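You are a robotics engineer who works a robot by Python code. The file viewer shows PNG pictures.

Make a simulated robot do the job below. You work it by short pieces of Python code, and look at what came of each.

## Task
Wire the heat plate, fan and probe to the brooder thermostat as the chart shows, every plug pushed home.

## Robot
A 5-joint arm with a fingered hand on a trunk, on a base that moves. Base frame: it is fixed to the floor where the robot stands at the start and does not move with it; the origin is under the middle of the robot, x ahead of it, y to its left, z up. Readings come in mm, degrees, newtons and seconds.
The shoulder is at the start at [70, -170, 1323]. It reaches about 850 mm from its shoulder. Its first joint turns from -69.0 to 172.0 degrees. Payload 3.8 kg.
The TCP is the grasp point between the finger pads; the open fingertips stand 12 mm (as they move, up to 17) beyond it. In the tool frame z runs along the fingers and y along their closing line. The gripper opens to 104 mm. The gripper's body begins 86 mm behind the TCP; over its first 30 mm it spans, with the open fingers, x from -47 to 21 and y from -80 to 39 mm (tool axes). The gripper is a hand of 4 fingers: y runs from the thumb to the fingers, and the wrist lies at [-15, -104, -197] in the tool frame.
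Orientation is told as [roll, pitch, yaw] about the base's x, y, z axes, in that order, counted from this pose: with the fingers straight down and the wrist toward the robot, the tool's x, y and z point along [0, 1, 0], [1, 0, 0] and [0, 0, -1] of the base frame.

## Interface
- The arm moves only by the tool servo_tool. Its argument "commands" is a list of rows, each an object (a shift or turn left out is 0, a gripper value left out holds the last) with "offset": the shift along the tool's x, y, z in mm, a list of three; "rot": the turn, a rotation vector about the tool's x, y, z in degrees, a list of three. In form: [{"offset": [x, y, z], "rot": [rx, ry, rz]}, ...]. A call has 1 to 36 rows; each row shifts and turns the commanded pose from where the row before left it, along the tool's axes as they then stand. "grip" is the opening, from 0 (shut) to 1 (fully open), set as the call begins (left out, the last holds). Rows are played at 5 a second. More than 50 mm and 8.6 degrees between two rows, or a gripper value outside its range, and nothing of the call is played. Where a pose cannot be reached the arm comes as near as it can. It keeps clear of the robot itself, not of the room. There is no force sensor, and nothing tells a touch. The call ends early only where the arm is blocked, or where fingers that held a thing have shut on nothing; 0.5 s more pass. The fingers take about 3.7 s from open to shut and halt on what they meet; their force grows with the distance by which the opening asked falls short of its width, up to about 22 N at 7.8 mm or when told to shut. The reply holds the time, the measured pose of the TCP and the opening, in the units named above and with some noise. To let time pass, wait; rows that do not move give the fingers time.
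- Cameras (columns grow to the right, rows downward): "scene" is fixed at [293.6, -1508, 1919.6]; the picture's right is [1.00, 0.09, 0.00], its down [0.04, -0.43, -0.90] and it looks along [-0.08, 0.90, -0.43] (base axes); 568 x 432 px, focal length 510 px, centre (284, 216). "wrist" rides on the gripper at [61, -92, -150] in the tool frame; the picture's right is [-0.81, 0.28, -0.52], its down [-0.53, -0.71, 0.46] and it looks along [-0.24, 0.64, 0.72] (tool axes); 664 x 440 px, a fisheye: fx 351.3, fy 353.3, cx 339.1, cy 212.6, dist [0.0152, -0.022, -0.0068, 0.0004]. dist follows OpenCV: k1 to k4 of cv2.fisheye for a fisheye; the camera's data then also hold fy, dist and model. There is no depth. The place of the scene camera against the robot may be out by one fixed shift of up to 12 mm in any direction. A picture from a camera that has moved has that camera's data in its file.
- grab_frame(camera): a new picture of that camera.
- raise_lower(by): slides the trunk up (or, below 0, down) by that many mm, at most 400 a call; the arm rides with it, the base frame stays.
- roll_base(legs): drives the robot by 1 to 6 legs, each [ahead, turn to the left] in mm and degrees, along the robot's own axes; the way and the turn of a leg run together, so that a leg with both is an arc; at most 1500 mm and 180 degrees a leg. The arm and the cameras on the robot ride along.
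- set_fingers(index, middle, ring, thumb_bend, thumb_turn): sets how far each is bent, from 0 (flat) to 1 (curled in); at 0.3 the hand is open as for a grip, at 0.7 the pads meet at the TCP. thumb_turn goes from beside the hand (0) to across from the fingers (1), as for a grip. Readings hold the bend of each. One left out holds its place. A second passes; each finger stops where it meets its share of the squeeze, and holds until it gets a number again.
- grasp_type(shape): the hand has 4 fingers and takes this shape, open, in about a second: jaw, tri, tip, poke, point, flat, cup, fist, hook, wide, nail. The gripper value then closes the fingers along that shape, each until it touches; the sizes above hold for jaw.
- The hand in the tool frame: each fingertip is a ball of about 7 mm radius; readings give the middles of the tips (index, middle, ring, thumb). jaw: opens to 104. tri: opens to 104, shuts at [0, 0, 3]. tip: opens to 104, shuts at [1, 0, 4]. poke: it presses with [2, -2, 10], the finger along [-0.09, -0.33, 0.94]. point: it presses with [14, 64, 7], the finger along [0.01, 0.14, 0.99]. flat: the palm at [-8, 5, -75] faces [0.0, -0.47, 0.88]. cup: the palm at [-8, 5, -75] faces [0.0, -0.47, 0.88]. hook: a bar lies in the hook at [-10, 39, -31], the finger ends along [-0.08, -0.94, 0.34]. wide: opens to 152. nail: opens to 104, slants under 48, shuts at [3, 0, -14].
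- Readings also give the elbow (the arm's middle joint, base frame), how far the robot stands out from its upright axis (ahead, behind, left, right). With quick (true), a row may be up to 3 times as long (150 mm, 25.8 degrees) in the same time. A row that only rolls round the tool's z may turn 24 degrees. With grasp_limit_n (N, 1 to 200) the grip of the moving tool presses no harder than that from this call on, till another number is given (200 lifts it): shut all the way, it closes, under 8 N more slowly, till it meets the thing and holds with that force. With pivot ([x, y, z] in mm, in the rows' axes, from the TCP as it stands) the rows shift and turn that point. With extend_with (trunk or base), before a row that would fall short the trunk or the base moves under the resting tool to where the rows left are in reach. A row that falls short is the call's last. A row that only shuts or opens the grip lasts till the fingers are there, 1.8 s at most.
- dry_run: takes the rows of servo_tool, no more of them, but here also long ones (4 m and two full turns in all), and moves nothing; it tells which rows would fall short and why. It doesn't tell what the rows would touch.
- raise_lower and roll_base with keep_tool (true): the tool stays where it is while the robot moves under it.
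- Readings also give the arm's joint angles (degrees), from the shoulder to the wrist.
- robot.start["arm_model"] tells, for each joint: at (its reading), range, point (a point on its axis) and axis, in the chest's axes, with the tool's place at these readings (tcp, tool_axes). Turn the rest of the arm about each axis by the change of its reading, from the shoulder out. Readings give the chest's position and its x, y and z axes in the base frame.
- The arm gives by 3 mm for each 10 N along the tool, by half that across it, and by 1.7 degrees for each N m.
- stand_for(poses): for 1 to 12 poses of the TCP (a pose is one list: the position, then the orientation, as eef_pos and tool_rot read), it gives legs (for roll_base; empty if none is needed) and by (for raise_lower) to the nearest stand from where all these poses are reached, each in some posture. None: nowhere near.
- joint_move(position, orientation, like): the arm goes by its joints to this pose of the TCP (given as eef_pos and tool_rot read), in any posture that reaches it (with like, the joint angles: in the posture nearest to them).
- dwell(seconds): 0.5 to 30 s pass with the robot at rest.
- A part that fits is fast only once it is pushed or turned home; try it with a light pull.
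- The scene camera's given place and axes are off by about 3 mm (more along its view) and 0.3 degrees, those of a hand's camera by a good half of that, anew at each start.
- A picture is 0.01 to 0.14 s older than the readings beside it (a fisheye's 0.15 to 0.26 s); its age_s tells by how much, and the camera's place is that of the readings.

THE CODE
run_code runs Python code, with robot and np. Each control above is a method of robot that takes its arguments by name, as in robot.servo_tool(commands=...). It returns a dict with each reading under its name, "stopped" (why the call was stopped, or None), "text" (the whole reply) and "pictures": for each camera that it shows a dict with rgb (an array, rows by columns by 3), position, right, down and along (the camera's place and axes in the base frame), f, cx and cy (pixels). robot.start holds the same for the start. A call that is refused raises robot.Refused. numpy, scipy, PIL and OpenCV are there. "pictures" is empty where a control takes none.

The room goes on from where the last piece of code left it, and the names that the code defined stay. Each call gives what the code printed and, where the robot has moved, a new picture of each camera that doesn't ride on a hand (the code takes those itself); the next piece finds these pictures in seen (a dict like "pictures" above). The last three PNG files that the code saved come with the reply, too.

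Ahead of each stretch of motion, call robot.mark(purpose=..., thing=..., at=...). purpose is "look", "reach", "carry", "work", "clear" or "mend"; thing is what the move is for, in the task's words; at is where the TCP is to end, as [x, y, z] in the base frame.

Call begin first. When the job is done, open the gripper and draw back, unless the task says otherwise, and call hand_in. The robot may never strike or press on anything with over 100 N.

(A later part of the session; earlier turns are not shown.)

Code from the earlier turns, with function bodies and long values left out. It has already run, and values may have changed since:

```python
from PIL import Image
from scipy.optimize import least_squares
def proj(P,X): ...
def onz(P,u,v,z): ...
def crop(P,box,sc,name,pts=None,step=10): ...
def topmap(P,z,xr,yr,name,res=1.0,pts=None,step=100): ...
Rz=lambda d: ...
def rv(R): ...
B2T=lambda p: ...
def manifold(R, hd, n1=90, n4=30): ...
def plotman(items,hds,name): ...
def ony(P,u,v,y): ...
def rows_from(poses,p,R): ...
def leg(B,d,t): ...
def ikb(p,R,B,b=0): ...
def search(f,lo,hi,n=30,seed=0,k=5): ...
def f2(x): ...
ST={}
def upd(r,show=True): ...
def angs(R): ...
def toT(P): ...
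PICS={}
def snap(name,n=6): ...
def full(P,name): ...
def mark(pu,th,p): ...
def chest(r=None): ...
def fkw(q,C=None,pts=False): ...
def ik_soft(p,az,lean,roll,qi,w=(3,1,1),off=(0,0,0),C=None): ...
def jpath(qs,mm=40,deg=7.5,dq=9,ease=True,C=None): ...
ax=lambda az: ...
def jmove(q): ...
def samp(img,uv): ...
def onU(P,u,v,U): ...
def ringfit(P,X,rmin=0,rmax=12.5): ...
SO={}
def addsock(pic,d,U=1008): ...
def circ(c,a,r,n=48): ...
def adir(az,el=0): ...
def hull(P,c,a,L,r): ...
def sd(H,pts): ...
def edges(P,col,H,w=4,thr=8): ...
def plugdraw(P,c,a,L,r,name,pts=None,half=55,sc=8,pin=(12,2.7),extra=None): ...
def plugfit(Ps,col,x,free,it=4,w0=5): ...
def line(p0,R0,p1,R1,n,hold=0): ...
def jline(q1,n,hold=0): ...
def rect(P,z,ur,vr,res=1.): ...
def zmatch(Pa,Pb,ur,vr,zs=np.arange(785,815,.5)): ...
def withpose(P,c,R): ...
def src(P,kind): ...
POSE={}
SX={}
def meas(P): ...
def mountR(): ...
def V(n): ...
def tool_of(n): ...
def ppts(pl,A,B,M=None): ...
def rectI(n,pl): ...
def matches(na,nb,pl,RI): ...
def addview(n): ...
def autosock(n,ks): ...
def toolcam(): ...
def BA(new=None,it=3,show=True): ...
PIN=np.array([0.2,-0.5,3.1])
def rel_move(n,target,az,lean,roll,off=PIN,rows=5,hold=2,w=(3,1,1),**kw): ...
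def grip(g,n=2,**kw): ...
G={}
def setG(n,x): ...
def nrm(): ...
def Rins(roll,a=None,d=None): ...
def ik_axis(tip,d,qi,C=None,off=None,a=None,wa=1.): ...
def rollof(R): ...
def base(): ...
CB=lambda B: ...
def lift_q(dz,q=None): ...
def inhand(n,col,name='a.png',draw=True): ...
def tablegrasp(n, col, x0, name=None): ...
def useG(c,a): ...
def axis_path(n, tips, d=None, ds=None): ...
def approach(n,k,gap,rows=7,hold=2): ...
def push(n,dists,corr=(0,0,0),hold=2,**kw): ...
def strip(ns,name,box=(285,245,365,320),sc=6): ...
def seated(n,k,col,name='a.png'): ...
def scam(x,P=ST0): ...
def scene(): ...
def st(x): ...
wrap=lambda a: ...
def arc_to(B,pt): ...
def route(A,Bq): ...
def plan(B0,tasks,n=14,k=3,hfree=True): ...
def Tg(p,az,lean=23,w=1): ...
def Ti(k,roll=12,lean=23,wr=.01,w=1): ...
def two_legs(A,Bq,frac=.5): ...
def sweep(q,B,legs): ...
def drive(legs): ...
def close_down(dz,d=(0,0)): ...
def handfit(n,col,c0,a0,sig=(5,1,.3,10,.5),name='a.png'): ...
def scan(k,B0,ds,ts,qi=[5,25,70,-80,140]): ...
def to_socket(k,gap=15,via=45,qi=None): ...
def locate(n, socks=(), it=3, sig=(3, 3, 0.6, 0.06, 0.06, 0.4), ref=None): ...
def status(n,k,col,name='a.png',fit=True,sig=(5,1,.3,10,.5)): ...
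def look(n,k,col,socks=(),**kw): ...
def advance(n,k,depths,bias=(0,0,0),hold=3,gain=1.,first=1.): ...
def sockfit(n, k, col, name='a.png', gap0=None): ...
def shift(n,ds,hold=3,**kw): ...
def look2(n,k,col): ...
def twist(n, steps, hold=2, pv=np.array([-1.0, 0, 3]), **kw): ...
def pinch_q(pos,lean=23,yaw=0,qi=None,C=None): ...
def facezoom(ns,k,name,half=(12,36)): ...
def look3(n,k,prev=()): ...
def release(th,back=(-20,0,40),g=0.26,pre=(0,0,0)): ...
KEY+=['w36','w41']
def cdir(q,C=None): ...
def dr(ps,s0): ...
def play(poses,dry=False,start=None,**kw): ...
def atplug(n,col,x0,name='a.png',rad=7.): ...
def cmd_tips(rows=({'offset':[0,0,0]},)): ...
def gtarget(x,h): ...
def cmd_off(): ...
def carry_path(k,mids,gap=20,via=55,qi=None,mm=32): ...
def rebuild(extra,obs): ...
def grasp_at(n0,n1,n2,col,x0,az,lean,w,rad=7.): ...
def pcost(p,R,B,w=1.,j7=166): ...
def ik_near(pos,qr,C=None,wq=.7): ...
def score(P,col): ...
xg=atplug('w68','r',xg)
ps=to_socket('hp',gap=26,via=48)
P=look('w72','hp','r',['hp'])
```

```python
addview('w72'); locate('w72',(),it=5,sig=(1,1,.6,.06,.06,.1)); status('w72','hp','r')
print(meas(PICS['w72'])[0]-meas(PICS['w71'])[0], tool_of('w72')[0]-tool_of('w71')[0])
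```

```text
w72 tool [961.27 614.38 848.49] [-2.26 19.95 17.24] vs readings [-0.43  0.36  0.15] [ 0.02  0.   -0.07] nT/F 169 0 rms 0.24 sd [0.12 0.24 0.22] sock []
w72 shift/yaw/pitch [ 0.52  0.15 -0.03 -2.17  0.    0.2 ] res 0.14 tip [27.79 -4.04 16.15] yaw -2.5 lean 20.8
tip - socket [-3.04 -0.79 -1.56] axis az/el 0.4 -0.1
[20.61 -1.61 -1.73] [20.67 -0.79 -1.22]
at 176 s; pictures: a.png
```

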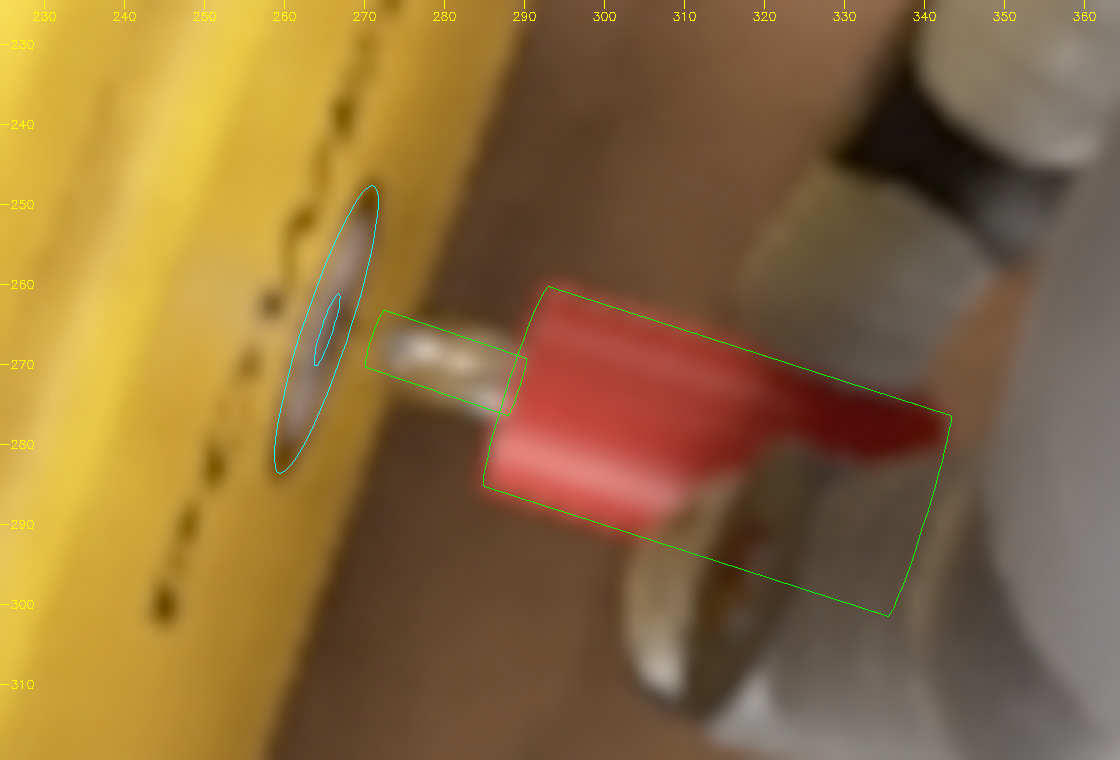

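```python
mark('work','push the red plug home in the heat plate socket',ST['p']+[18,2,2])
twist('w72',[(.3,.8,1.5,0),(1.2,.85,1.6,0),(3.5,.9,1.7,0),(7,1.1,1.8,-.4),(11,1.5,2.0,-1),(15,2.0,2.2,-1.5)],hold=4)
P=snap('w73'); locate('w73',(),it=5,sig=(1,1,.6,.06,.06,.1)); status('w73','hp','r',name='b.png',sig=(8,2,.5,10,.5)); sockfit('w73','hp','r','a.png'); print(cmd_off())
```

```text
q end [  7.21  24.4   74.42 -91.93 153.99]
t 177.7 stop None | p [972.46 615.22 851.4 ] az/lean/roll [-3.7 19.3 15.9] 
  q [  7.1  24.4  74.7 -92.5 153.8] B [ 367.85  523.43   56.71 1409.9 ] w 5.6 tips [[1.4, 8.1, 3.5], [-7.6, -2.6, -59.1], [-25.8, -4.8, -65.5], [-1.4, -11.7, 2.8]] [0.69, 1.0, 1.0, 0.67, 1.0]
  err [-3.62 -1.15  1.1 ] [-0.27  0.21  0.15]
w73 tool [972.54 615.3  851.64] [-3.81 19.31 15.9 ] vs readings [ 0.34 -0.13  0.01] [ 0.04  0.01 -0.03] nT/F 152 0 rms 0.23 sd [0.13 0.27 0.24] sock []
w73 shift/yaw/pitch [-1.88 -0.05 -0.05 -4.33  0.    0.17] res 0.20 tip [25.5  -5.16 15.25] yaw -4.7 lean 20.8
tip - socket [5.9  0.47 1.5 ] axis az/el 1.1 -0.2
w73 hp gap 4.0 az 1.0 lateral 0.02
[ 14.7  -15.88   7.73]
at 178 s; pictures: scene, b.png, a.png
```

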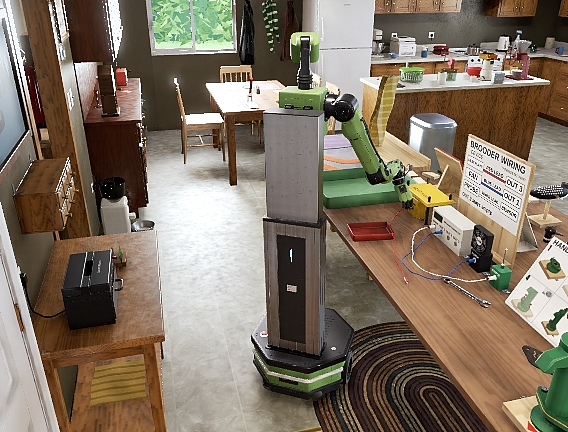

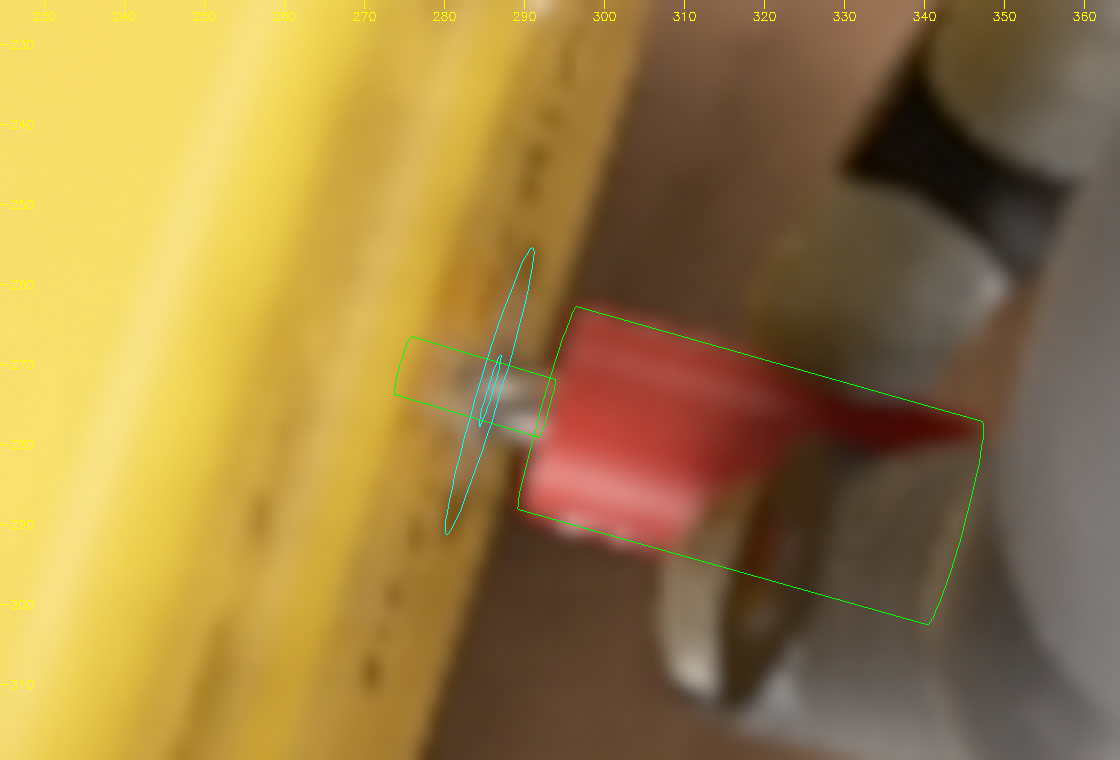

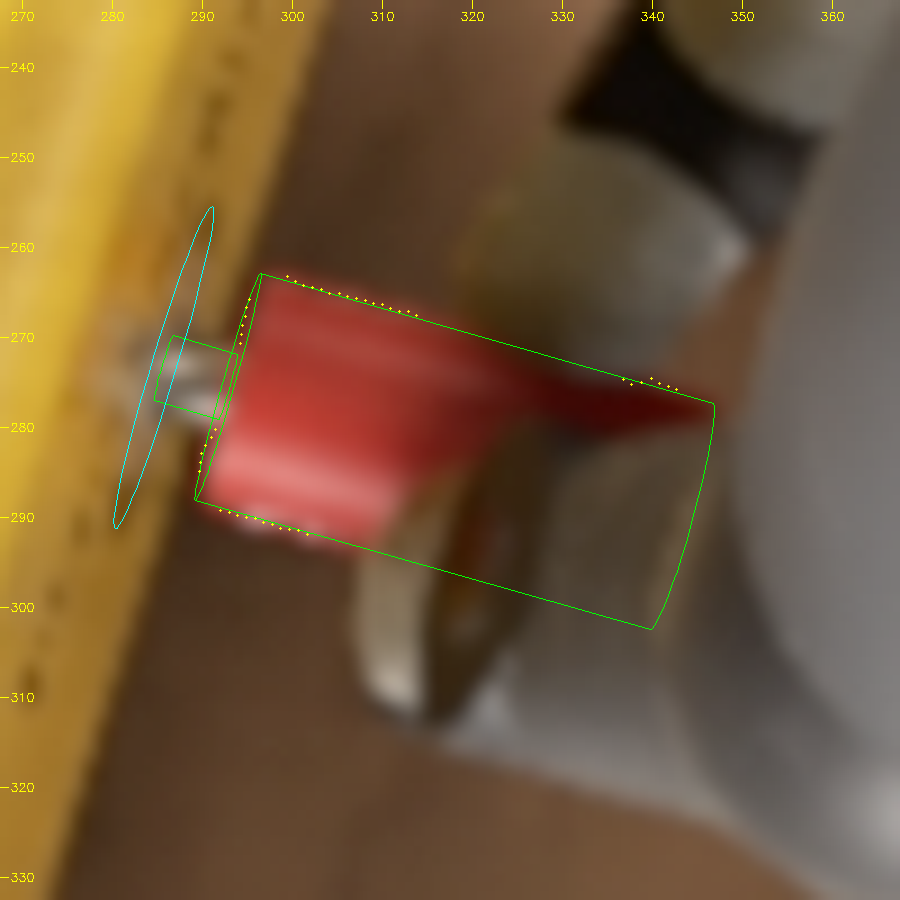

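```python
twist('w73',[(3,.7,-.3,-.8),(6.5,1.5,-.6,-1.7),(10,2.4,-.9,-2.6),(12.5,3.0,-1.2,-3.2)],hold=3)
P=look3('w74','hp',['w73']); sockfit('w74','hp','r','b.png'); print(cmd_off(), B2T(ST['r']['chest axes'][2])[:2]*57.3)
```

```text
q end [ 11.15  24.32  68.86 -92.56 154.56]
t 179.2 stop None | p [984.43 617.58 853.3 ] az/lean/roll [-7.2 18.9 15.1] 
  q [ 10.9  24.4  69.4 -93.  154.9] B [ 366.81  522.     56.7  1410.3 ] w 5.6 tips [[1.4, 8.1, 3.5], [-7.6, -2.6, -59.1], [-25.8, -4.8, -65.5], [-6.7, -10.4, 2.5]] [0.69, 1.0, 1.0, 0.67, 1.0]
  err [ 0.06 -0.2   2.41] [-0.06 -0.31 -0.19]
w74 tool [983.11 616.75 853.17] [-7.29 18.82 15.17] vs readings [-0.59  0.05 -0.52] [ 0.05  0.01 -0.03] nT/F 153 0 rms 0.24 sd [0.13 0.28 0.26] sock []
tips [-11.48 -10.04   2.47] [-17.08   9.12   5.7 ] mid [-14.28  -0.46   4.09]
w74 hp gap 0.3 az 0.8 lateral 0.52
[ 15.17 -13.43   5.02] [-1.22  0.62]
at 179 s; pictures: scene, a.png, b.png
```

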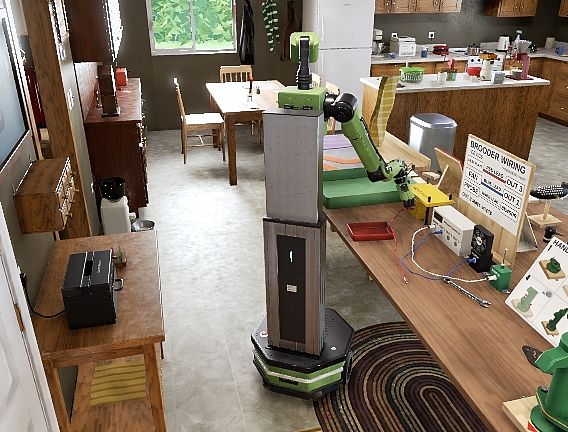

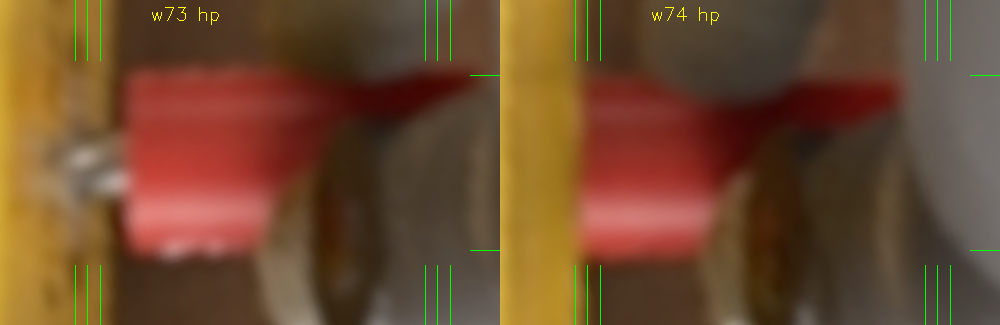

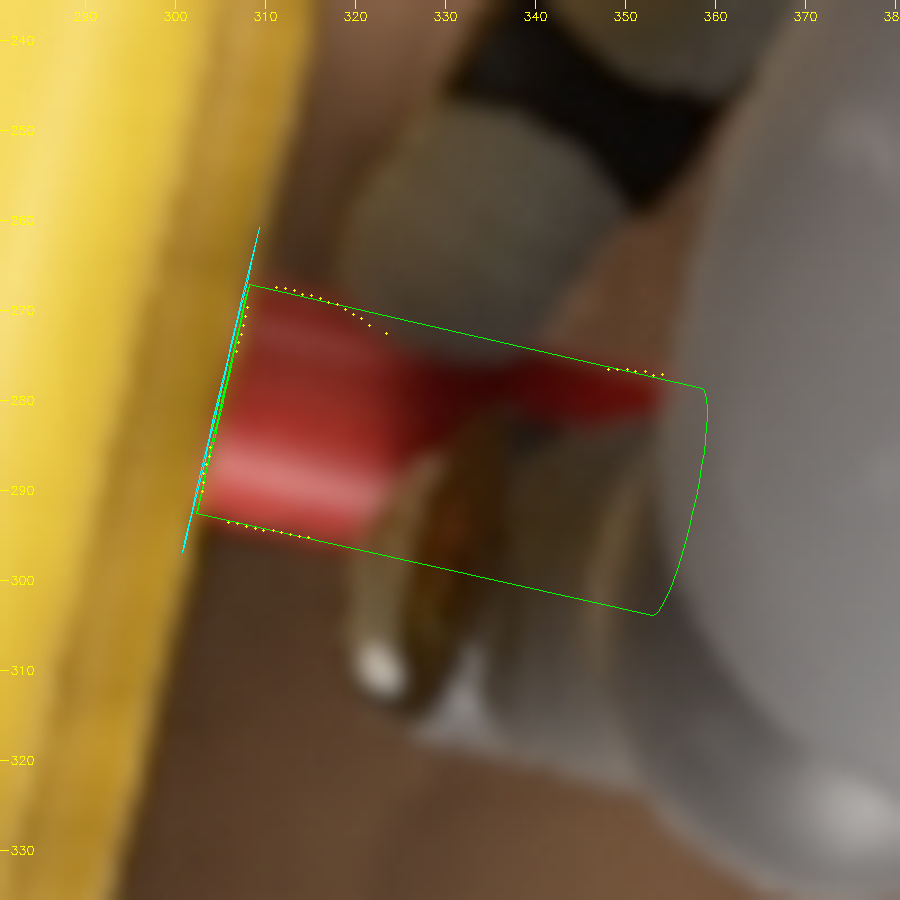

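```python
mark('work','light pull on the red plug in the heat plate socket',ST['p']+[-8,-1,-2])
twist('w74',[(-3,-.6,-1,.3),(-6.5,-1.2,-1.6,.6),(-9.5,-1.7,-2.0,.9),(-11.5,-2,-2.2,1)],hold=2)
P=look3('w75','hp',['w74']); sockfit('w75','hp','r','b.png'); print(cmd_off(), B2T(ST['r']['chest axes'][2])[:2]*57.3)
```

```text
q end [  8.37  24.07  72.77 -93.23 155.31]
t 180.5 stop None | p [980.24 616.51 851.2 ] az/lean/roll [-6.3 19.4 16. ] 
  q [  8.9  24.4  72.1 -92.5 155.4] B [ 370.57  523.64   56.68 1410.2 ] w 5.6 tips [[2.1, 7.1, 3.2], [-7.6, -2.6, -59.1], [-25.8, -4.8, -65.5], [-5.4, -11.6, 2.1]] [0.7, 1.0, 1.0, 0.67, 1.0]
  err [ 8.08  3.23 -0.36] [ 0.46 -0.42 -0.1 ]
w75 tool [980.84 616.07 851.95] [-6.38 19.22 15.71] vs readings [0.66 0.2  0.7 ] [-0.21  0.24 -0.04] nT/F 161 0 rms 0.27 sd [0.13 0.28 0.25] sock []
tips [-12.96  -9.9    1.97] [-18.31   9.2    5.65] mid [-15.63  -0.35   3.81]
w75 hp gap -1.2 az -0.3 lateral 0.38
[  6.96 -15.76   5.23] [-1.06  0.63]
at 181 s; pictures: scene, a.png, b.png
```

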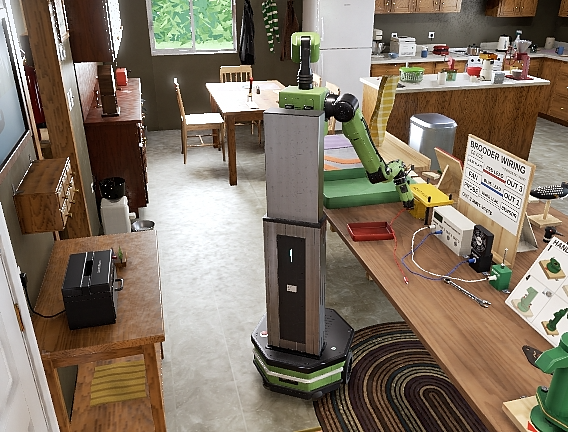

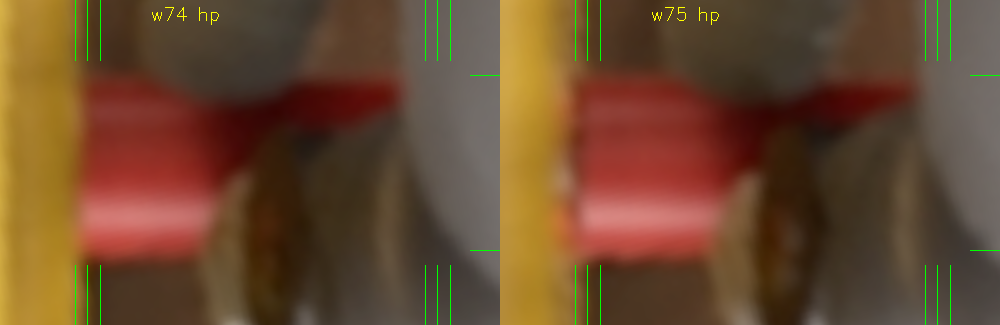

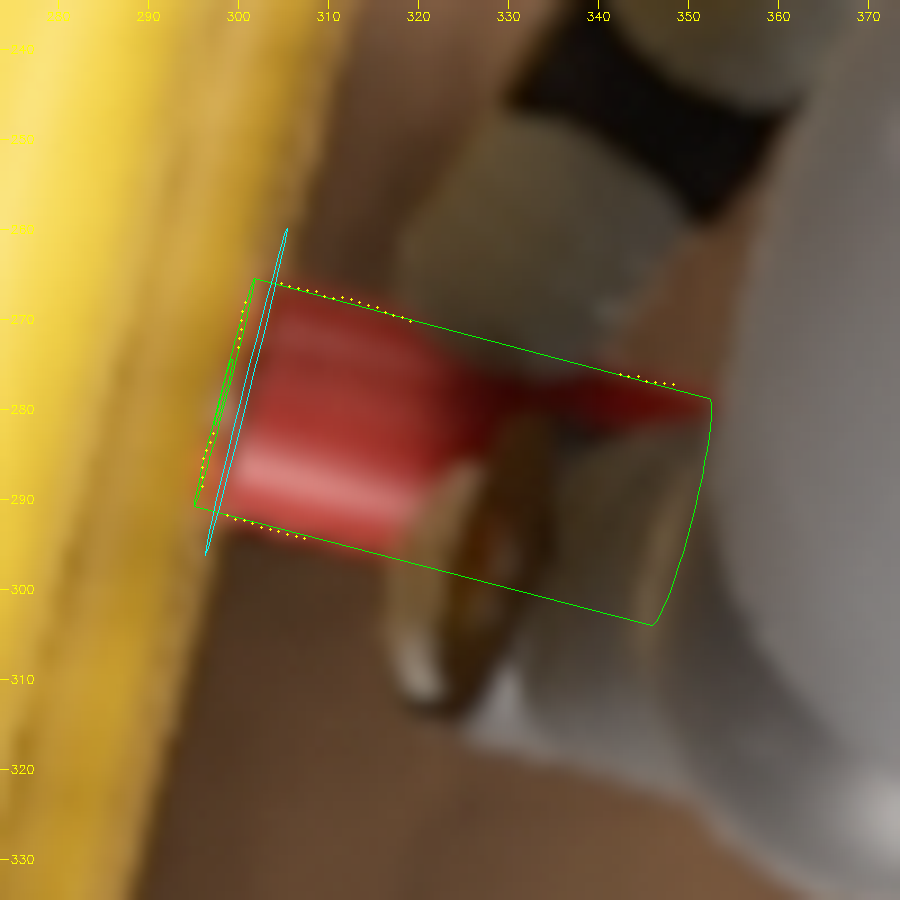

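```python
release('red plug in the heat plate socket',back=(-35,-15,48),pre=(2,0,0))
P=look3('w76','hp',['w75']); full(P,'b.png'); S=scene(); topmap(S,805,(550,1020),(-300,750),'c.png',1,step=50); print(cmd_off())
```

```text
t 182.8 stop None | p [944.1  602.41 897.  ] az/lean/roll [-6.2 20.9 14.1] 
  q [   1.6   25.6   90.6 -105.1  158.2] B [ 371.52  525.11   56.7  1409.  ] w 29.3 tips [[-0.9, 21.1, 3.6], [-8.1, -4.1, -46.9], [-25.1, -6.7, -56.3], [0.0, -20.7, 2.7]] [0.59, 0.93, 0.95, 0.58, 1.0]
  err [-1.7   1.83 -2.59] [0.06 0.37 0.09]
w76 tool [943.38 601.63 896.12] [-6.09 20.88 14.18] vs readings [-0.46 -1.06 -0.15] [0.04 0.02 0.01] nT/F 208 6 rms 0.27 sd [0.07 0.16 0.16] sock []
tips [-54.39 -37.33  41.56] [-49.6    2.63  52.93] mid [-51.99 -17.35  47.24]
[  9.06 -18.91   9.04]
at 183 s; pictures: scene, a.png, b.png, c.png
```

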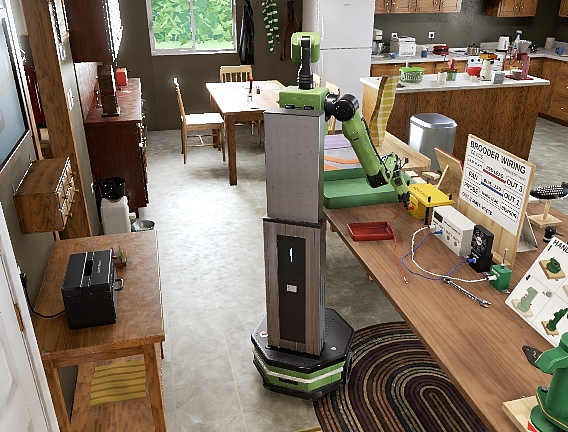

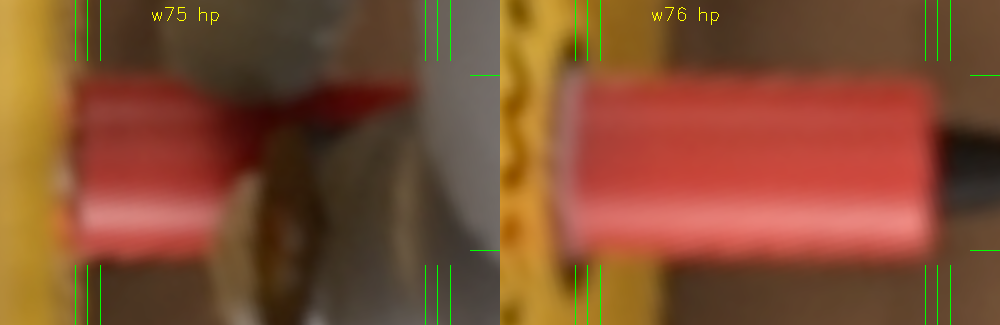

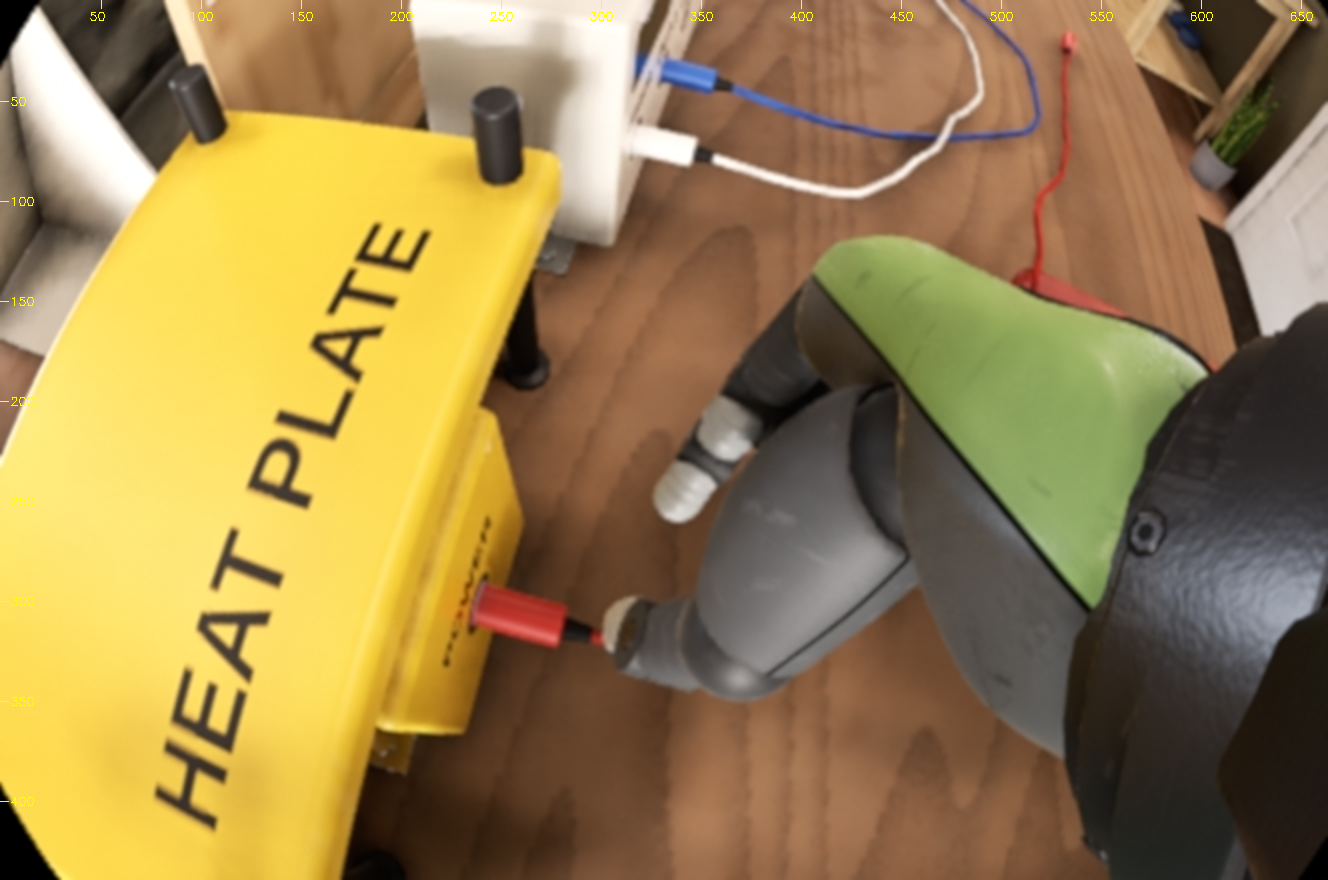

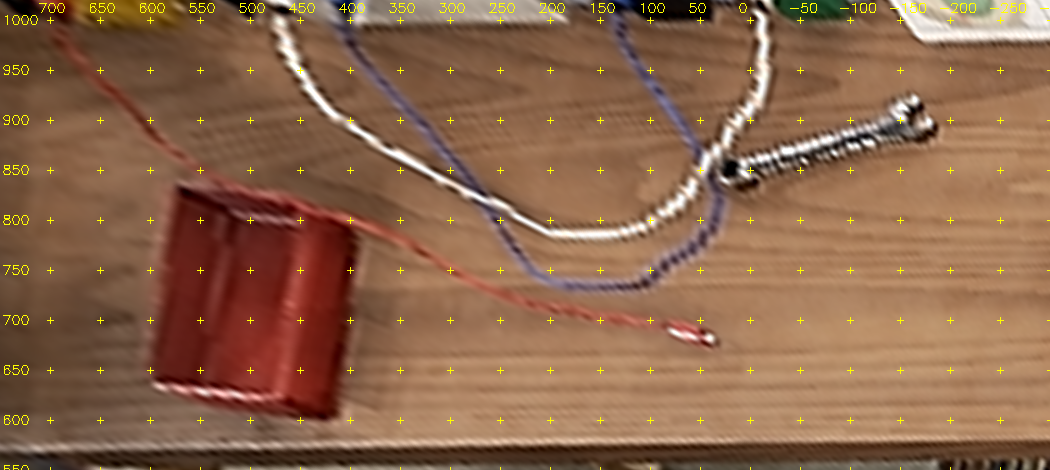

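```python
def rear(n,k,col):
    P=V(n); a=nrm(); out=[]
    x=np.array([0.,0,0,0])
    for it in range(4):
        c=SX[k]+[0,x[1],0]-adir(x[2])*(14+x[0]); E=edges(P,col,hull(P,c,adir(x[2]),28,7),w=3,thr=5)
        f0,f1=proj(P,c+14*a),proj(P,c-14*a); L=np.linalg.norm(f1-f0); e1=(f1-f0)/L; s=(E-f0)@e1/L*28; E=E[s>8]
        r=least_squares(lambda x:sd(hull(P,SX[k]+[0,x[1],0]-adir(x[2])*(14+x[0]),adir(x[2]),28+2*x[3],7+x[3]),E),x,loss='soft_l1',f_scale=.3); x=r.x
    print(n,k,'gap by rear edge %.2f lat %.2f az %.1f dr %.2f'%tuple(x),len(E))
for a_ in [('w76','hp','r'),('w41','o1','b'),('w54','fan','b'),('w64','probe','w'),('w19','o1','b')]:
    try: rear(*a_)
    except Exception as e: print(a_,e)
x,E,e=plugfit([V('w76')],'r',[685,65,808,-102,0,28,7],[0,1,3]); print(x,e); plugdraw(V('w76'),x[:3],adir(*x[3:5]),28,7,'a.png',E[0],pin=(10,2),half=20,sc=20)
topmap(S,805,(640,760),(0,200),'c.png',5,step=10)
```

```text
w76 hp gap by rear edge 0.19 lat 0.43 az 0.1 dr 0.15 75
w41 o1 gap by rear edge -4.46 lat 0.39 az -0.8 dr 0.22 73
w54 fan gap by rear edge -0.23 lat 0.28 az 0.9 dr 0.30 74
w64 probe gap by rear edge 0.20 lat 0.44 az -0.6 dr 0.37 74
w19 o1 gap by rear edge 0.81 lat 0.51 az -1.8 dr 0.25 75
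[ 681.95   50.18  808.   -103.48    0.     28.      7.  ] 0.06476400101014665
at 183 s; pictures: a.png, c.png
```

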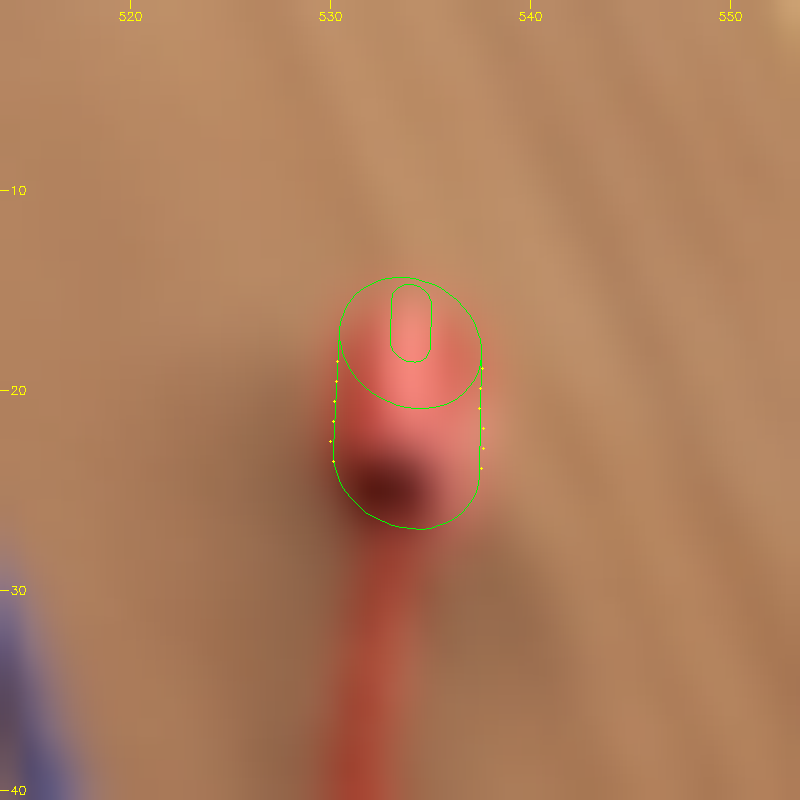

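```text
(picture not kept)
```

```python
xR=np.array([683.,55,808,-103,0,28,7]); B0=base(); print(B0)
out=plan(B0,[dict(w=1,poses=Tg(xR,-103,20)['poses']+Ti('o3',25,20,wr=.002)['poses'])],n=8,k=3,hfree=True)
out=plan(B0,[dict(w=1,poses=Tg(xR,-103,18)['poses']+Ti('o3',25,18,wr=.002)['poses'])],n=8,k=3,hfree=False)
out=plan(B0,[Tg(xR,-103,20),Ti('o3',20,20)],n=6,k=3)
for n in ['w47','w48','w57','w58','w9','w25']:
    s=PICS[n]['st']; r=s['r']; print(n,s['q'],B2T(np.r_[r['robot x, y, heading'][:2],0]).round(),r['robot x, y, heading'][2]-19.4,s['B'][3],angs(s['R']))
```

```text
[ 393.43  506.37   56.7  1409.  ]
cost 9.8
   [ 531.  652.  -16. 1406.] [ 17.  29.  43. -94. 167.] e -0.0 [[201.0, -20.0], [0.0, -53.0]]
cost 9.8
   [ 531.  652.  -16. 1406.] [ 17.  29.  43. -94. 167.] e -0.0 [[201.0, -20.0], [0.0, -53.0]]
cost 9.8
   [ 531.  652.  -16. 1406.] [ 17.  29.  43. -94. 167.] e -0.0 [[201.0, -20.0], [0.0, -53.0]]
cost 10.2
   [ 531.  643.  -17. 1409.] [ 18.  28.  44. -95. 165.] e 0.1 [[195.0, -24.0], [0.0, -51.0]]
cost 10.2
   [ 531.  643.  -17. 1409.] [ 18.  28.  44. -95. 165.] e 0.1 [[195.0, -24.0], [0.0, -51.0]]
cost 10.2
   [ 531.  643.  -17. 1409.] [ 18.  28.  44. -95. 165.] e 0.1 [[195.0, -24.0], [0.0, -51.0]]
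cost 10.1
   [ 532.  652.  -16. 1407.] [ 17.  29.  43. -94. 167.] e -0.0 [[202.0, -21.0], [0.0, -53.0]]
   [ 530.  652.  -18. 1407.] [ 17.  11.  69. -65.  80.] e -0.9 [[-1.0, -1.0], [-1.0, -1.0]]
cost 10.1
   [ 532.  652.  -16. 1407.] [ 17.  29.  43. -94. 167.] e -0.0 [[202.0, -21.0], [0.0, -53.0]]
   [ 530.  652.  -18. 1407.] [ 17.  11.  69. -65.  80.] e -0.9 [[-1.0, -1.0], [-1.0, -1.0]]
cost 10.1
   [ 532.  652.  -16. 1406.] [ 17.  29.  44. -94. 167.] e -0.0 [[202.0, -21.0], [0.0, -53.0]]
   [ 529.  653.  -19. 1406.] [ 18.  10.  69. -65.  79.] e -1.4 [[-1.0, -1.0], [-1.0, -1.0]]
w47 [ 22.1  32.   41.7 -97.8 165.3] [521. 408.   0.] -14.799999999999999 1361.2 [-104.2   21.3    1.4]
w48 [  8.4   8.2  91.  -82.4  88.6] [521. 408.   0.] -14.799999999999999 1361.9 [-2.9 19.6 26.7]
w57 [  10.4   24.3   57.  -102.7  169.2] [522. 409.   0.] -14.799999999999999 1410.2 [-100.2   17.6    0.2]
w58 [ 16.9  18.1  65.3 -63.8  82.1] [522. 409.   0.] -14.799999999999999 1410.2 [-1.8 17.2 15.7]
w9 [ -7.1  13.6 104.7 -98.  144.2] [416. 298.   0.] 40.800000000000004 1407.2 [-4.8 12.6 28.6]
w25 [ -1.8  25.   86.1 -85.9 152. ] [372. 361.   0.] 51.00000000000001 1405.8 [ 0.8 23.3 22. ]
at 183 s; pictures: none, as the robot has not moved
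```

```python
print([k for k in PICS if not k.startswith('w')])
print('leg',onz(S,313,301,0))
crop(S,(230,180,400,410),5,'a.png')
S0=dict(S); S0['rgb']=robot.start['pictures']['scene']['rgb']; Image.fromarray(S0['rgb']).resize((1136,864)).save('b.png')
```

```text
[]
leg [ 642.17 1102.04   -0.  ]
at 183 s; pictures: a.png, b.png
```

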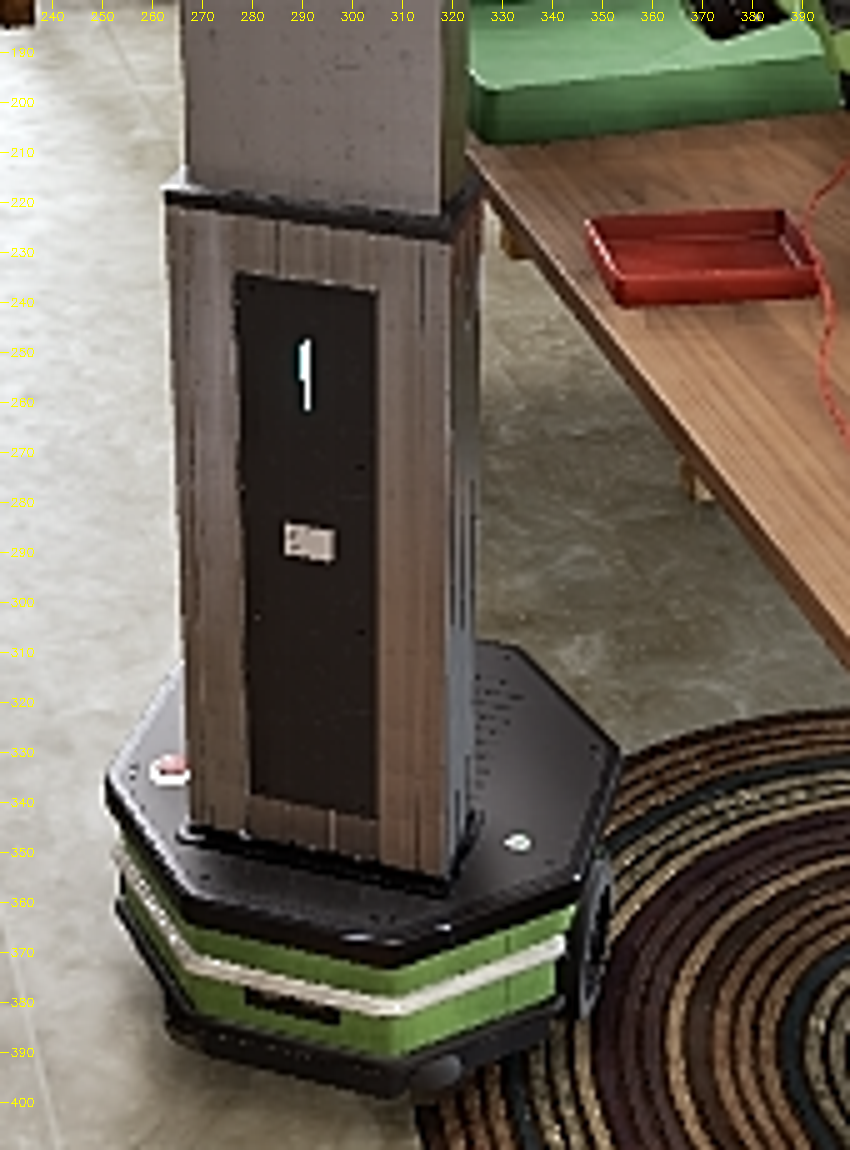

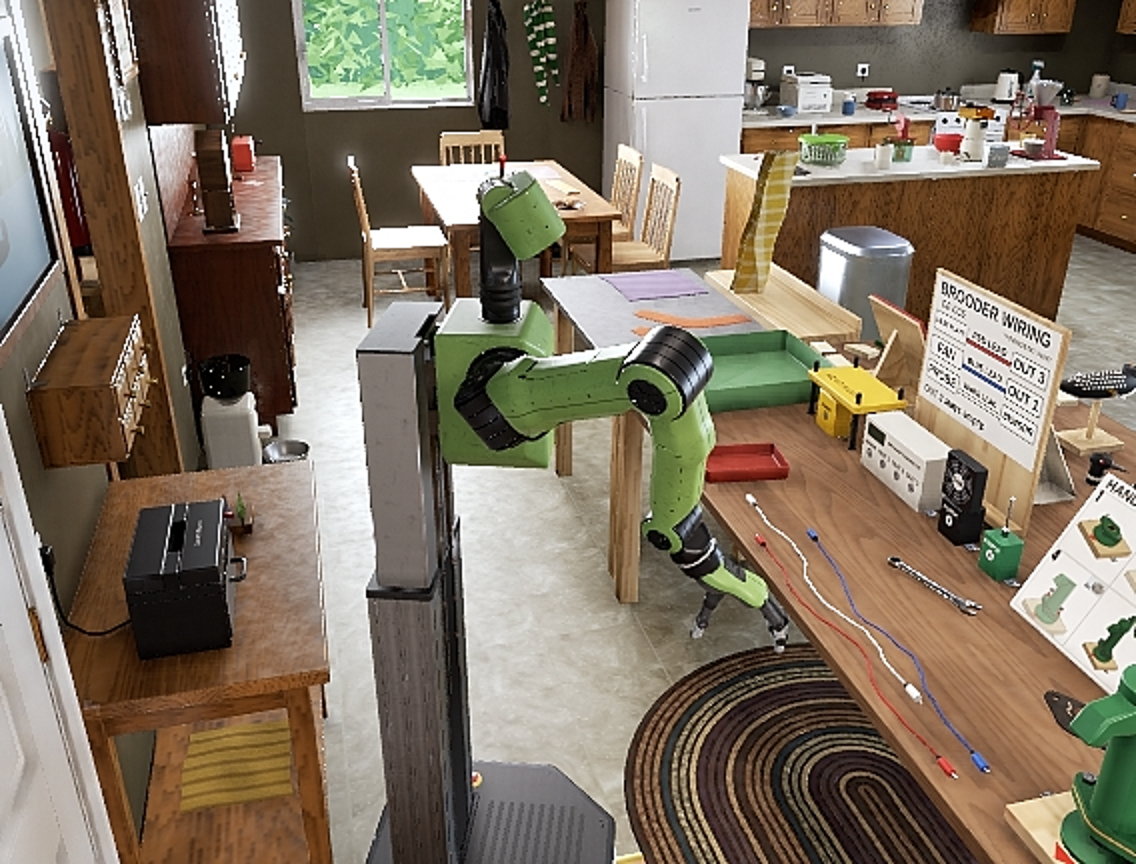

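```python
for z in (200,220,240,260):
    pts=np.array([onz(S,*uv,z) for uv in ((267.5,344),(319,355),(324.5,342))]); print(z,((pts-np.r_[B0[:2],0])@Rz(B0[2])).round().tolist())
for Bt in ([531,643,-17],[540,630,-18],[548,620,-19],[555,612,-20]):
    Bt=np.r_[Bt,B0[3]]; C=CB(Bt)
    q=ik_soft(gtarget(xR,7),-103,19,1,[17,29,44,-95,165],w=(3,.7,1.5),off=PIN,C=C); a=angs(fkw(q,C)[1])
    qi,e=ik_axis(SX['o3']+10*nrm(),nrm(),[17,11,69,-65,80],C); print(Bt,q.round(),a.round(1),'| ins',qi.round(),round(e,2),rollof(fkw(qi,C)[1]).round(),np.round(route(B0,Bt)[1]).tolist())
```

```text
200 [[-88.0, 158.0, 200.0], [-80.0, -114.0, 200.0], [26.0, -114.0, 200.0]]
220 [[-111.0, 149.0, 220.0], [-103.0, -120.0, 220.0], [2.0, -119.0, 220.0]]
240 [[-133.0, 140.0, 240.0], [-125.0, -125.0, 240.0], [-22.0, -125.0, 240.0]]
260 [[-156.0, 131.0, 260.0], [-148.0, -131.0, 260.0], [-46.0, -131.0, 260.0]]
Traceback (most recent call last):
  File "code135", line 6, in <module>
    qi,e=ik_axis(SX['o3']+10*nrm(),nrm(),[17,11,69,-65,80],C); print(Bt,q.round(),a.round(1),'| ins',qi.round(),round(e,2),rollof(fkw(qi,C)[1]).round(),np.round(route(B0,Bt)[1]).tolist())
                                                                                                                           ^^^^^^^^^^^^^^^^^^^^^^^^^^
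AttributeError: 'float' object has no attribute 'round'
at 183 s; pictures: none, as the robot has not moved
```

```python
S0=dict(S); S0['rgb']=robot.start['pictures']['scene']['rgb']
for uv in ((324,209.5),(340,229),(360,256),(380,282),(399,307)): print(onz(S,*uv,801).round())
for n,uvs in (('w76',[(553,3),(570,33),(590,76),(600,108)]),('w70',[(613,5),(625,42),(633,80),(640,140)])):
    print(n,[onz(V(n),*uv,801).round()[:2].tolist() for uv in uvs])
for hd in (-17,-20,-23):
  for u in (520,535,550):
    for v in (570,590,610,630):
        Bt=np.array([u,v,hd,B0[3]]); C=CB(Bt)
        q=ik_soft(gtarget(xR,7),-103,18,1,[17,29,44,-95,165],w=(3,.5,1.5),off=PIN,C=C); a=angs(fkw(q,C)[1])
        print(Bt[:3],q.round(),a.round(1))
```

```text
[580. 787. 801.]
[585. 554. 801.]
[581. 286. 801.]
[581.  71. 801.]
[ 581. -103.  801.]
w76 [[587.0, -118.0], [579.0, 6.0], [573.0, 142.0], [577.0, 225.0]]
w70 [[571.0, 45.0], [572.0, 156.0], [577.0, 246.0], [585.0, 356.0]]
[520. 570. -17.] [  10.   22.   61. -107.  169.] [-102.4   15.7   -1.2]
[520. 590. -17.] [  11.   24.   58. -104.  169.] [-102.7   17.1   -0.1]
[520. 610. -17.] [  13.   25.   54. -101.  169.] [-103.    18.2    1. ]
[520. 630. -17.] [ 16.  26.  48. -98. 167.] [-103.   18.    1.]
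[535. 570. -17.] [   8.   23.   62. -107.  169.] [-102.1   16.2   -2.3]
[535. 590. -17.] [   9.   24.   59. -105.  169.] [-102.4   17.6   -1.3]
[535. 610. -17.] [  11.   26.   56. -102.  169.] [-102.8   18.9   -0.1]
[535. 630. -17.] [ 13.  27.  52. -98. 169.] [-103.    19.8    0.8]
[550. 570. -17.] [   6.   24.   64. -108.  169.] [-101.8   16.7   -3.5]
[550. 590. -17.] [   7.   25.   61. -105.  169.] [-102.2   18.1   -2.5]
[550. 610. -17.] [   9.   26.   57. -102.  169.] [-102.5   19.4   -1.4]
[550. 630. -17.] [ 10.  27.  54. -99. 169.] [-102.8   20.7   -0.1]
[520. 570. -20.] [  11.   21.   62. -106.  167.] [-103.1   13.6    1.4]
[520. 590. -20.] [  14.   22.   57. -103.  166.] [-103.1   14.     1.4]
[520. 610. -20.] [  16.   24.   52. -101.  164.] [-103.    14.1    1.4]
[520. 630. -20.] [ 20.  25.  45. -97. 162.] [-103.    13.7    1.6]
[535. 570. -20.] [   8.   22.   65. -106.  169.] [-103.    15.     1.2]
[535. 590. -20.] [  11.   23.   60. -104.  167.] [-103.    15.5    1.2]
[535. 610. -20.] [  13.   24.   55. -101.  166.] [-103.    15.7    1.2]
[535. 630. -20.] [ 16.  25.  49. -98. 164.] [-103.    15.5    1.3]
[550. 570. -20.] [   6.   22.   67. -106.  169.] [-102.9   16.1    0.7]
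[550. 590. -20.] [   8.   24.   63. -104.  169.] [-103.    17.     1.1]
[550. 610. -20.] [  10.   25.   58. -102.  167.] [-103.    17.3    1.1]
[550. 630. -20.] [ 13.  26.  53. -99. 165.] [-103.    17.2    1.1]
[520. 570. -23.] [  14.   20.   59. -106.  163.] [-103.1    9.6    1.8]
[520. 590. -23.] [  17.   21.   54. -103.  162.] [-103.1    9.8    1.9]
[520. 610. -23.] [  20.   22.   48. -100.  160.] [-103.1    9.8    2. ]
[520. 630. -23.] [ 24.  23.  41. -96. 158.] [-103.1    9.4    2.3]
[535. 570. -23.] [  11.   20.   62. -106.  164.] [-103.1   11.     1.6]
[535. 590. -23.] [  14.   22.   58. -104.  163.] [-103.1   11.4    1.7]
[535. 610. -23.] [  17.   23.   52. -101.  161.] [-103.1   11.5    1.8]
[535. 630. -23.] [ 20.  24.  46. -98. 159.] [-103.1   11.2    1.9]
[550. 570. -23.] [   9.   21.   65. -106.  165.] [-103.1   12.4    1.5]
[550. 590. -23.] [  11.   22.   61. -104.  164.] [-103.1   12.9    1.5]
[550. 610. -23.] [  14.   23.   56. -102.  162.] [-103.1   13.1    1.5]
[550. 630. -23.] [ 17.  25.  50. -99. 161.] [-103.1   12.9    1.6]
at 183 s; pictures: none, as the robot has not moved
```

```python
LEGS=[[72,0],[121,-75.7]]; B1=leg(leg(B0,*LEGS[0]),*LEGS[1]); C1=CB(B1); print(B1)
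qh=ik_soft(gtarget(xR,60),-103,17,1,[12,24,60,-103,165],w=(3,.5,1.5),off=PIN,C=C1); print('hover',qh,angs(fkw(qh,C1)[1]))
def sweep2(q,B,legs,n=7):
    for l in legs:
        for t in np.linspace(0,1,n if l[1] else 2):
            Bq=leg(B,l[0]*t,l[1]*t); p,R=fkw(q,CB(Bq)); pts=p+np.array([[0,25,5],[0,-25,5],[24,65,-60],[-47,65,-60],[61,-92,-150]])@R.T
            print(Bq[:3].round(),'tcp',p.round(),'max u',pts[:,0].round())
        B=leg(B,*l)
for pos in ([672,200,905],[680,170,905]):
    qt=ik_soft(np.array(pos,float),-90,18,8,qh,w=(.5,.5,.5),off=PIN,C=C1); print(qt,angs(fkw(qt,C1)[1])); sweep2(qt,B0,LEGS)
print(ST['q'])
```

```text
[ 539.32  602.86  -19.   1409.  ]
hover [   4.18   26.98   76.82 -112.    169.3 ] [-100.36   21.18    2.32]
[ -22.05   21.9   121.2  -112.    169.3 ] [-83.7   18.21  18.24]
[393. 506.  57.] tcp [815. 534. 908.] max u [814. 820. 808. 742. 831.]
[433. 567.  57.] tcp [855. 594. 908.] max u [853. 860. 847. 782. 871.]
[433. 567.  57.] tcp [855. 594. 908.] max u [853. 860. 847. 782. 871.]
[446. 582.  44.] tcp [864. 517. 908.] max u [857. 874. 838. 778. 887.]
[462. 594.  31.] tcp [855. 440. 908.] max u [844. 870. 814. 761. 885.]
[480. 603.  19.] tcp [830. 366. 908.] max u [815. 849. 774. 732. 864.]
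[500. 607.   6.] tcp [790. 300. 908.] max u [771. 812. 722. 692. 827.]
[520. 607.  -6.] tcp [735. 244. 908.] max u [715. 760. 659. 644. 774.]
[539. 603. -19.] tcp [670. 201. 908.] max u [649. 696. 590. 589. 708.]
[ -18.65   24.19  116.95 -112.    169.3 ] [-83.76  20.56  16.6 ]
[393. 506.  57.] tcp [846. 535. 908.] max u [845. 851. 836. 771. 856.]
[433. 567.  57.] tcp [886. 595. 908.] max u [884. 891. 876. 811. 896.]
[433. 567.  57.] tcp [886. 595. 908.] max u [884. 891. 876. 811. 896.]
[446. 582.  44.] tcp [894. 511. 908.] max u [887. 904. 867. 807. 913.]
[462. 594.  31.] tcp [883. 427. 908.] max u [872. 899. 840. 789. 910.]
[480. 603.  19.] tcp [855. 347. 908.] max u [840. 874. 798. 757. 888.]
[500. 607.   6.] tcp [810. 276. 908.] max u [791. 832. 741. 713. 848.]
[520. 607.  -6.] tcp [750. 216. 908.] max u [729. 774. 674. 659. 791.]
[539. 603. -19.] tcp [679. 171. 908.] max u [656. 704. 598. 598. 721.]
[   1.6   25.6   90.6 -105.1  158.2]
at 183 s; pictures: none, as the robot has not moved
```

```python
LO=np.array([-60,-15,10,-109,-160.]); HI=np.array([160,120,135,109,168.])
def ik_nearb(pos,qr,C=None,wq=.7):
    Rr=fkw(qr,C)[1]
    def f(q): p,R=fkw(q,C); return np.r_[(p+R@PIN-pos)*3,rv(R@Rr.T),(q-qr)*wq]
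    return least_squares(f,np.clip(qr,LO+.01,HI-.01),bounds=(LO,HI)).x
qt=ik_nearb(np.array([700,142,895.]),ST['q']*.7+.3*np.array([10,24,60,-103,167]),C1); print(qt,angs(fkw(qt,C1)[1]), fkw(qt)[0]); sweep2(qt,B0,LEGS)
Q,ps=jpath([ST['q'],qt],mm=30); play(ps,dry=True)
```

```text
[ -14.     25.1   109.96 -109.    166.29] [-82.27  21.14  16.09] [865.77 560.08 905.06]
[393. 506.  57.] tcp [879. 547. 897.] max u [878. 883. 870. 805. 886.]
[433. 567.  57.] tcp [918. 607. 897.] max u [917. 923. 910. 845. 926.]
[433. 567.  57.] tcp [918. 607. 897.] max u [917. 923. 910. 845. 926.]
[446. 582.  44.] tcp [928. 516. 897.] max u [923. 938. 903. 842. 945.]
[462. 594.  31.] tcp [918. 425. 897.] max u [908. 933. 876. 824. 943.]
[480. 603.  19.] tcp [888. 337. 897.] max u [874. 907. 832. 790. 921.]
[500. 607.   6.] tcp [840. 259. 897.] max u [822. 862. 773. 743. 878.]
[520. 607.  -6.] tcp [776. 193. 897.] max u [755. 800. 701. 684. 818.]
[539. 603. -19.] tcp [699. 143. 897.] max u [677. 724. 619. 617. 742.]
5 every row is in reach
fingertips at the last pose, as now bent (base frame): [[651.0, 783.0, 905.0], [622.0, 788.0, 954.0], [604.0, 786.0, 957.0], [642.0, 822.0, 917.0]]
at 183 s; pictures: scene
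```

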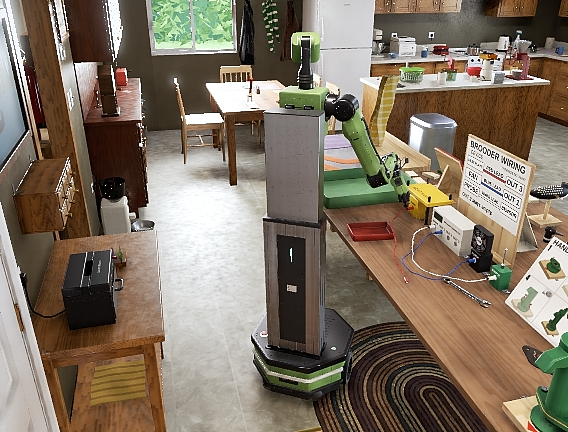

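```python
mark('reach','other plug of the red lead',gtarget(xR,10))
r=play(ps,grip=.24)
if r:
    print(cmd_off()); sweep(ST['q'],base(),LEGS)
    drive(LEGS); upd(robot.dwell(seconds=.5))
    P=snap('w77'); full(P,'b.png'); locate('w77',(),it=5,sig=(1,1,.6,.06,.06,.1)); print(cmd_off())
    x,E,e=plugfit([V('w77')],'r',xR,[0,1,3],w0=7); print(x,e); plugdraw(V('w77'),x[:3],adir(*x[3:5]),28,7,'a.png',E[0],pin=(10,2))
```

```text
t 184.2 stop None | p [860.55 557.83 904.5 ] az/lean/roll [-6.6 22.1 15.7] 
  q [ -14.5   24.8  110.3 -108.8  166.7] B [ 371.13  524.93   56.71 1409.  ] w 25.8 tips [[-0.3, 19.2, 3.4], [-8.1, -4.1, -46.9], [-25.3, -6.9, -54.7], [0.0, -20.7, 2.7]] [0.6, 0.93, 0.95, 0.6, 1.0]
  err [-5.22 -2.25 -0.56] [ 0.18  0.14 -0.29]
[ 13.57 -17.93  10.87]
hand sweep [[888.0, 567.0, 895.0], [901.0, 587.0, 895.0], [914.0, 607.0, 895.0], [914.0, 426.0, 895.0], [837.0, 262.0, 895.0], [697.0, 146.0, 895.0]] end [ 539.3  602.9  -19.  1409. ]
None base [ 537.56  600.12  -20.87 1409.6 ] tilt [-0.74  0.27]
t 189.0 stop None | p [675.6  141.32 913.3 ] az/lean/roll [-84.2  21.4  16.1] 
  q [ -12.8   25.2  111.2 -112.   165.8] B [ 522.32  608.34  -20.87 1409.6 ] w 25.8 tips [[-0.3, 19.2, 3.4], [-8.1, -4.1, -46.9], [-25.3, -6.9, -54.7], [0.0, -20.7, 2.7]] [0.6, 0.93, 0.95, 0.6, 1.0]
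w77 tool [675.44 141.31 913.  ] [-84.28  21.43  16.14] vs readings [-0.76 -0.02 -0.12] [-0.04  0.01  0.01] nT/F 202 0 rms 0.25 sd [0.14 0.17 0.21] sock []
[-0.41  0.92  0.9 ]
[ 683.56   55.87  808.   -104.2     0.     28.      7.  ] 0.08467063157398158
at 189 s; pictures: scene, b.png, a.png
```

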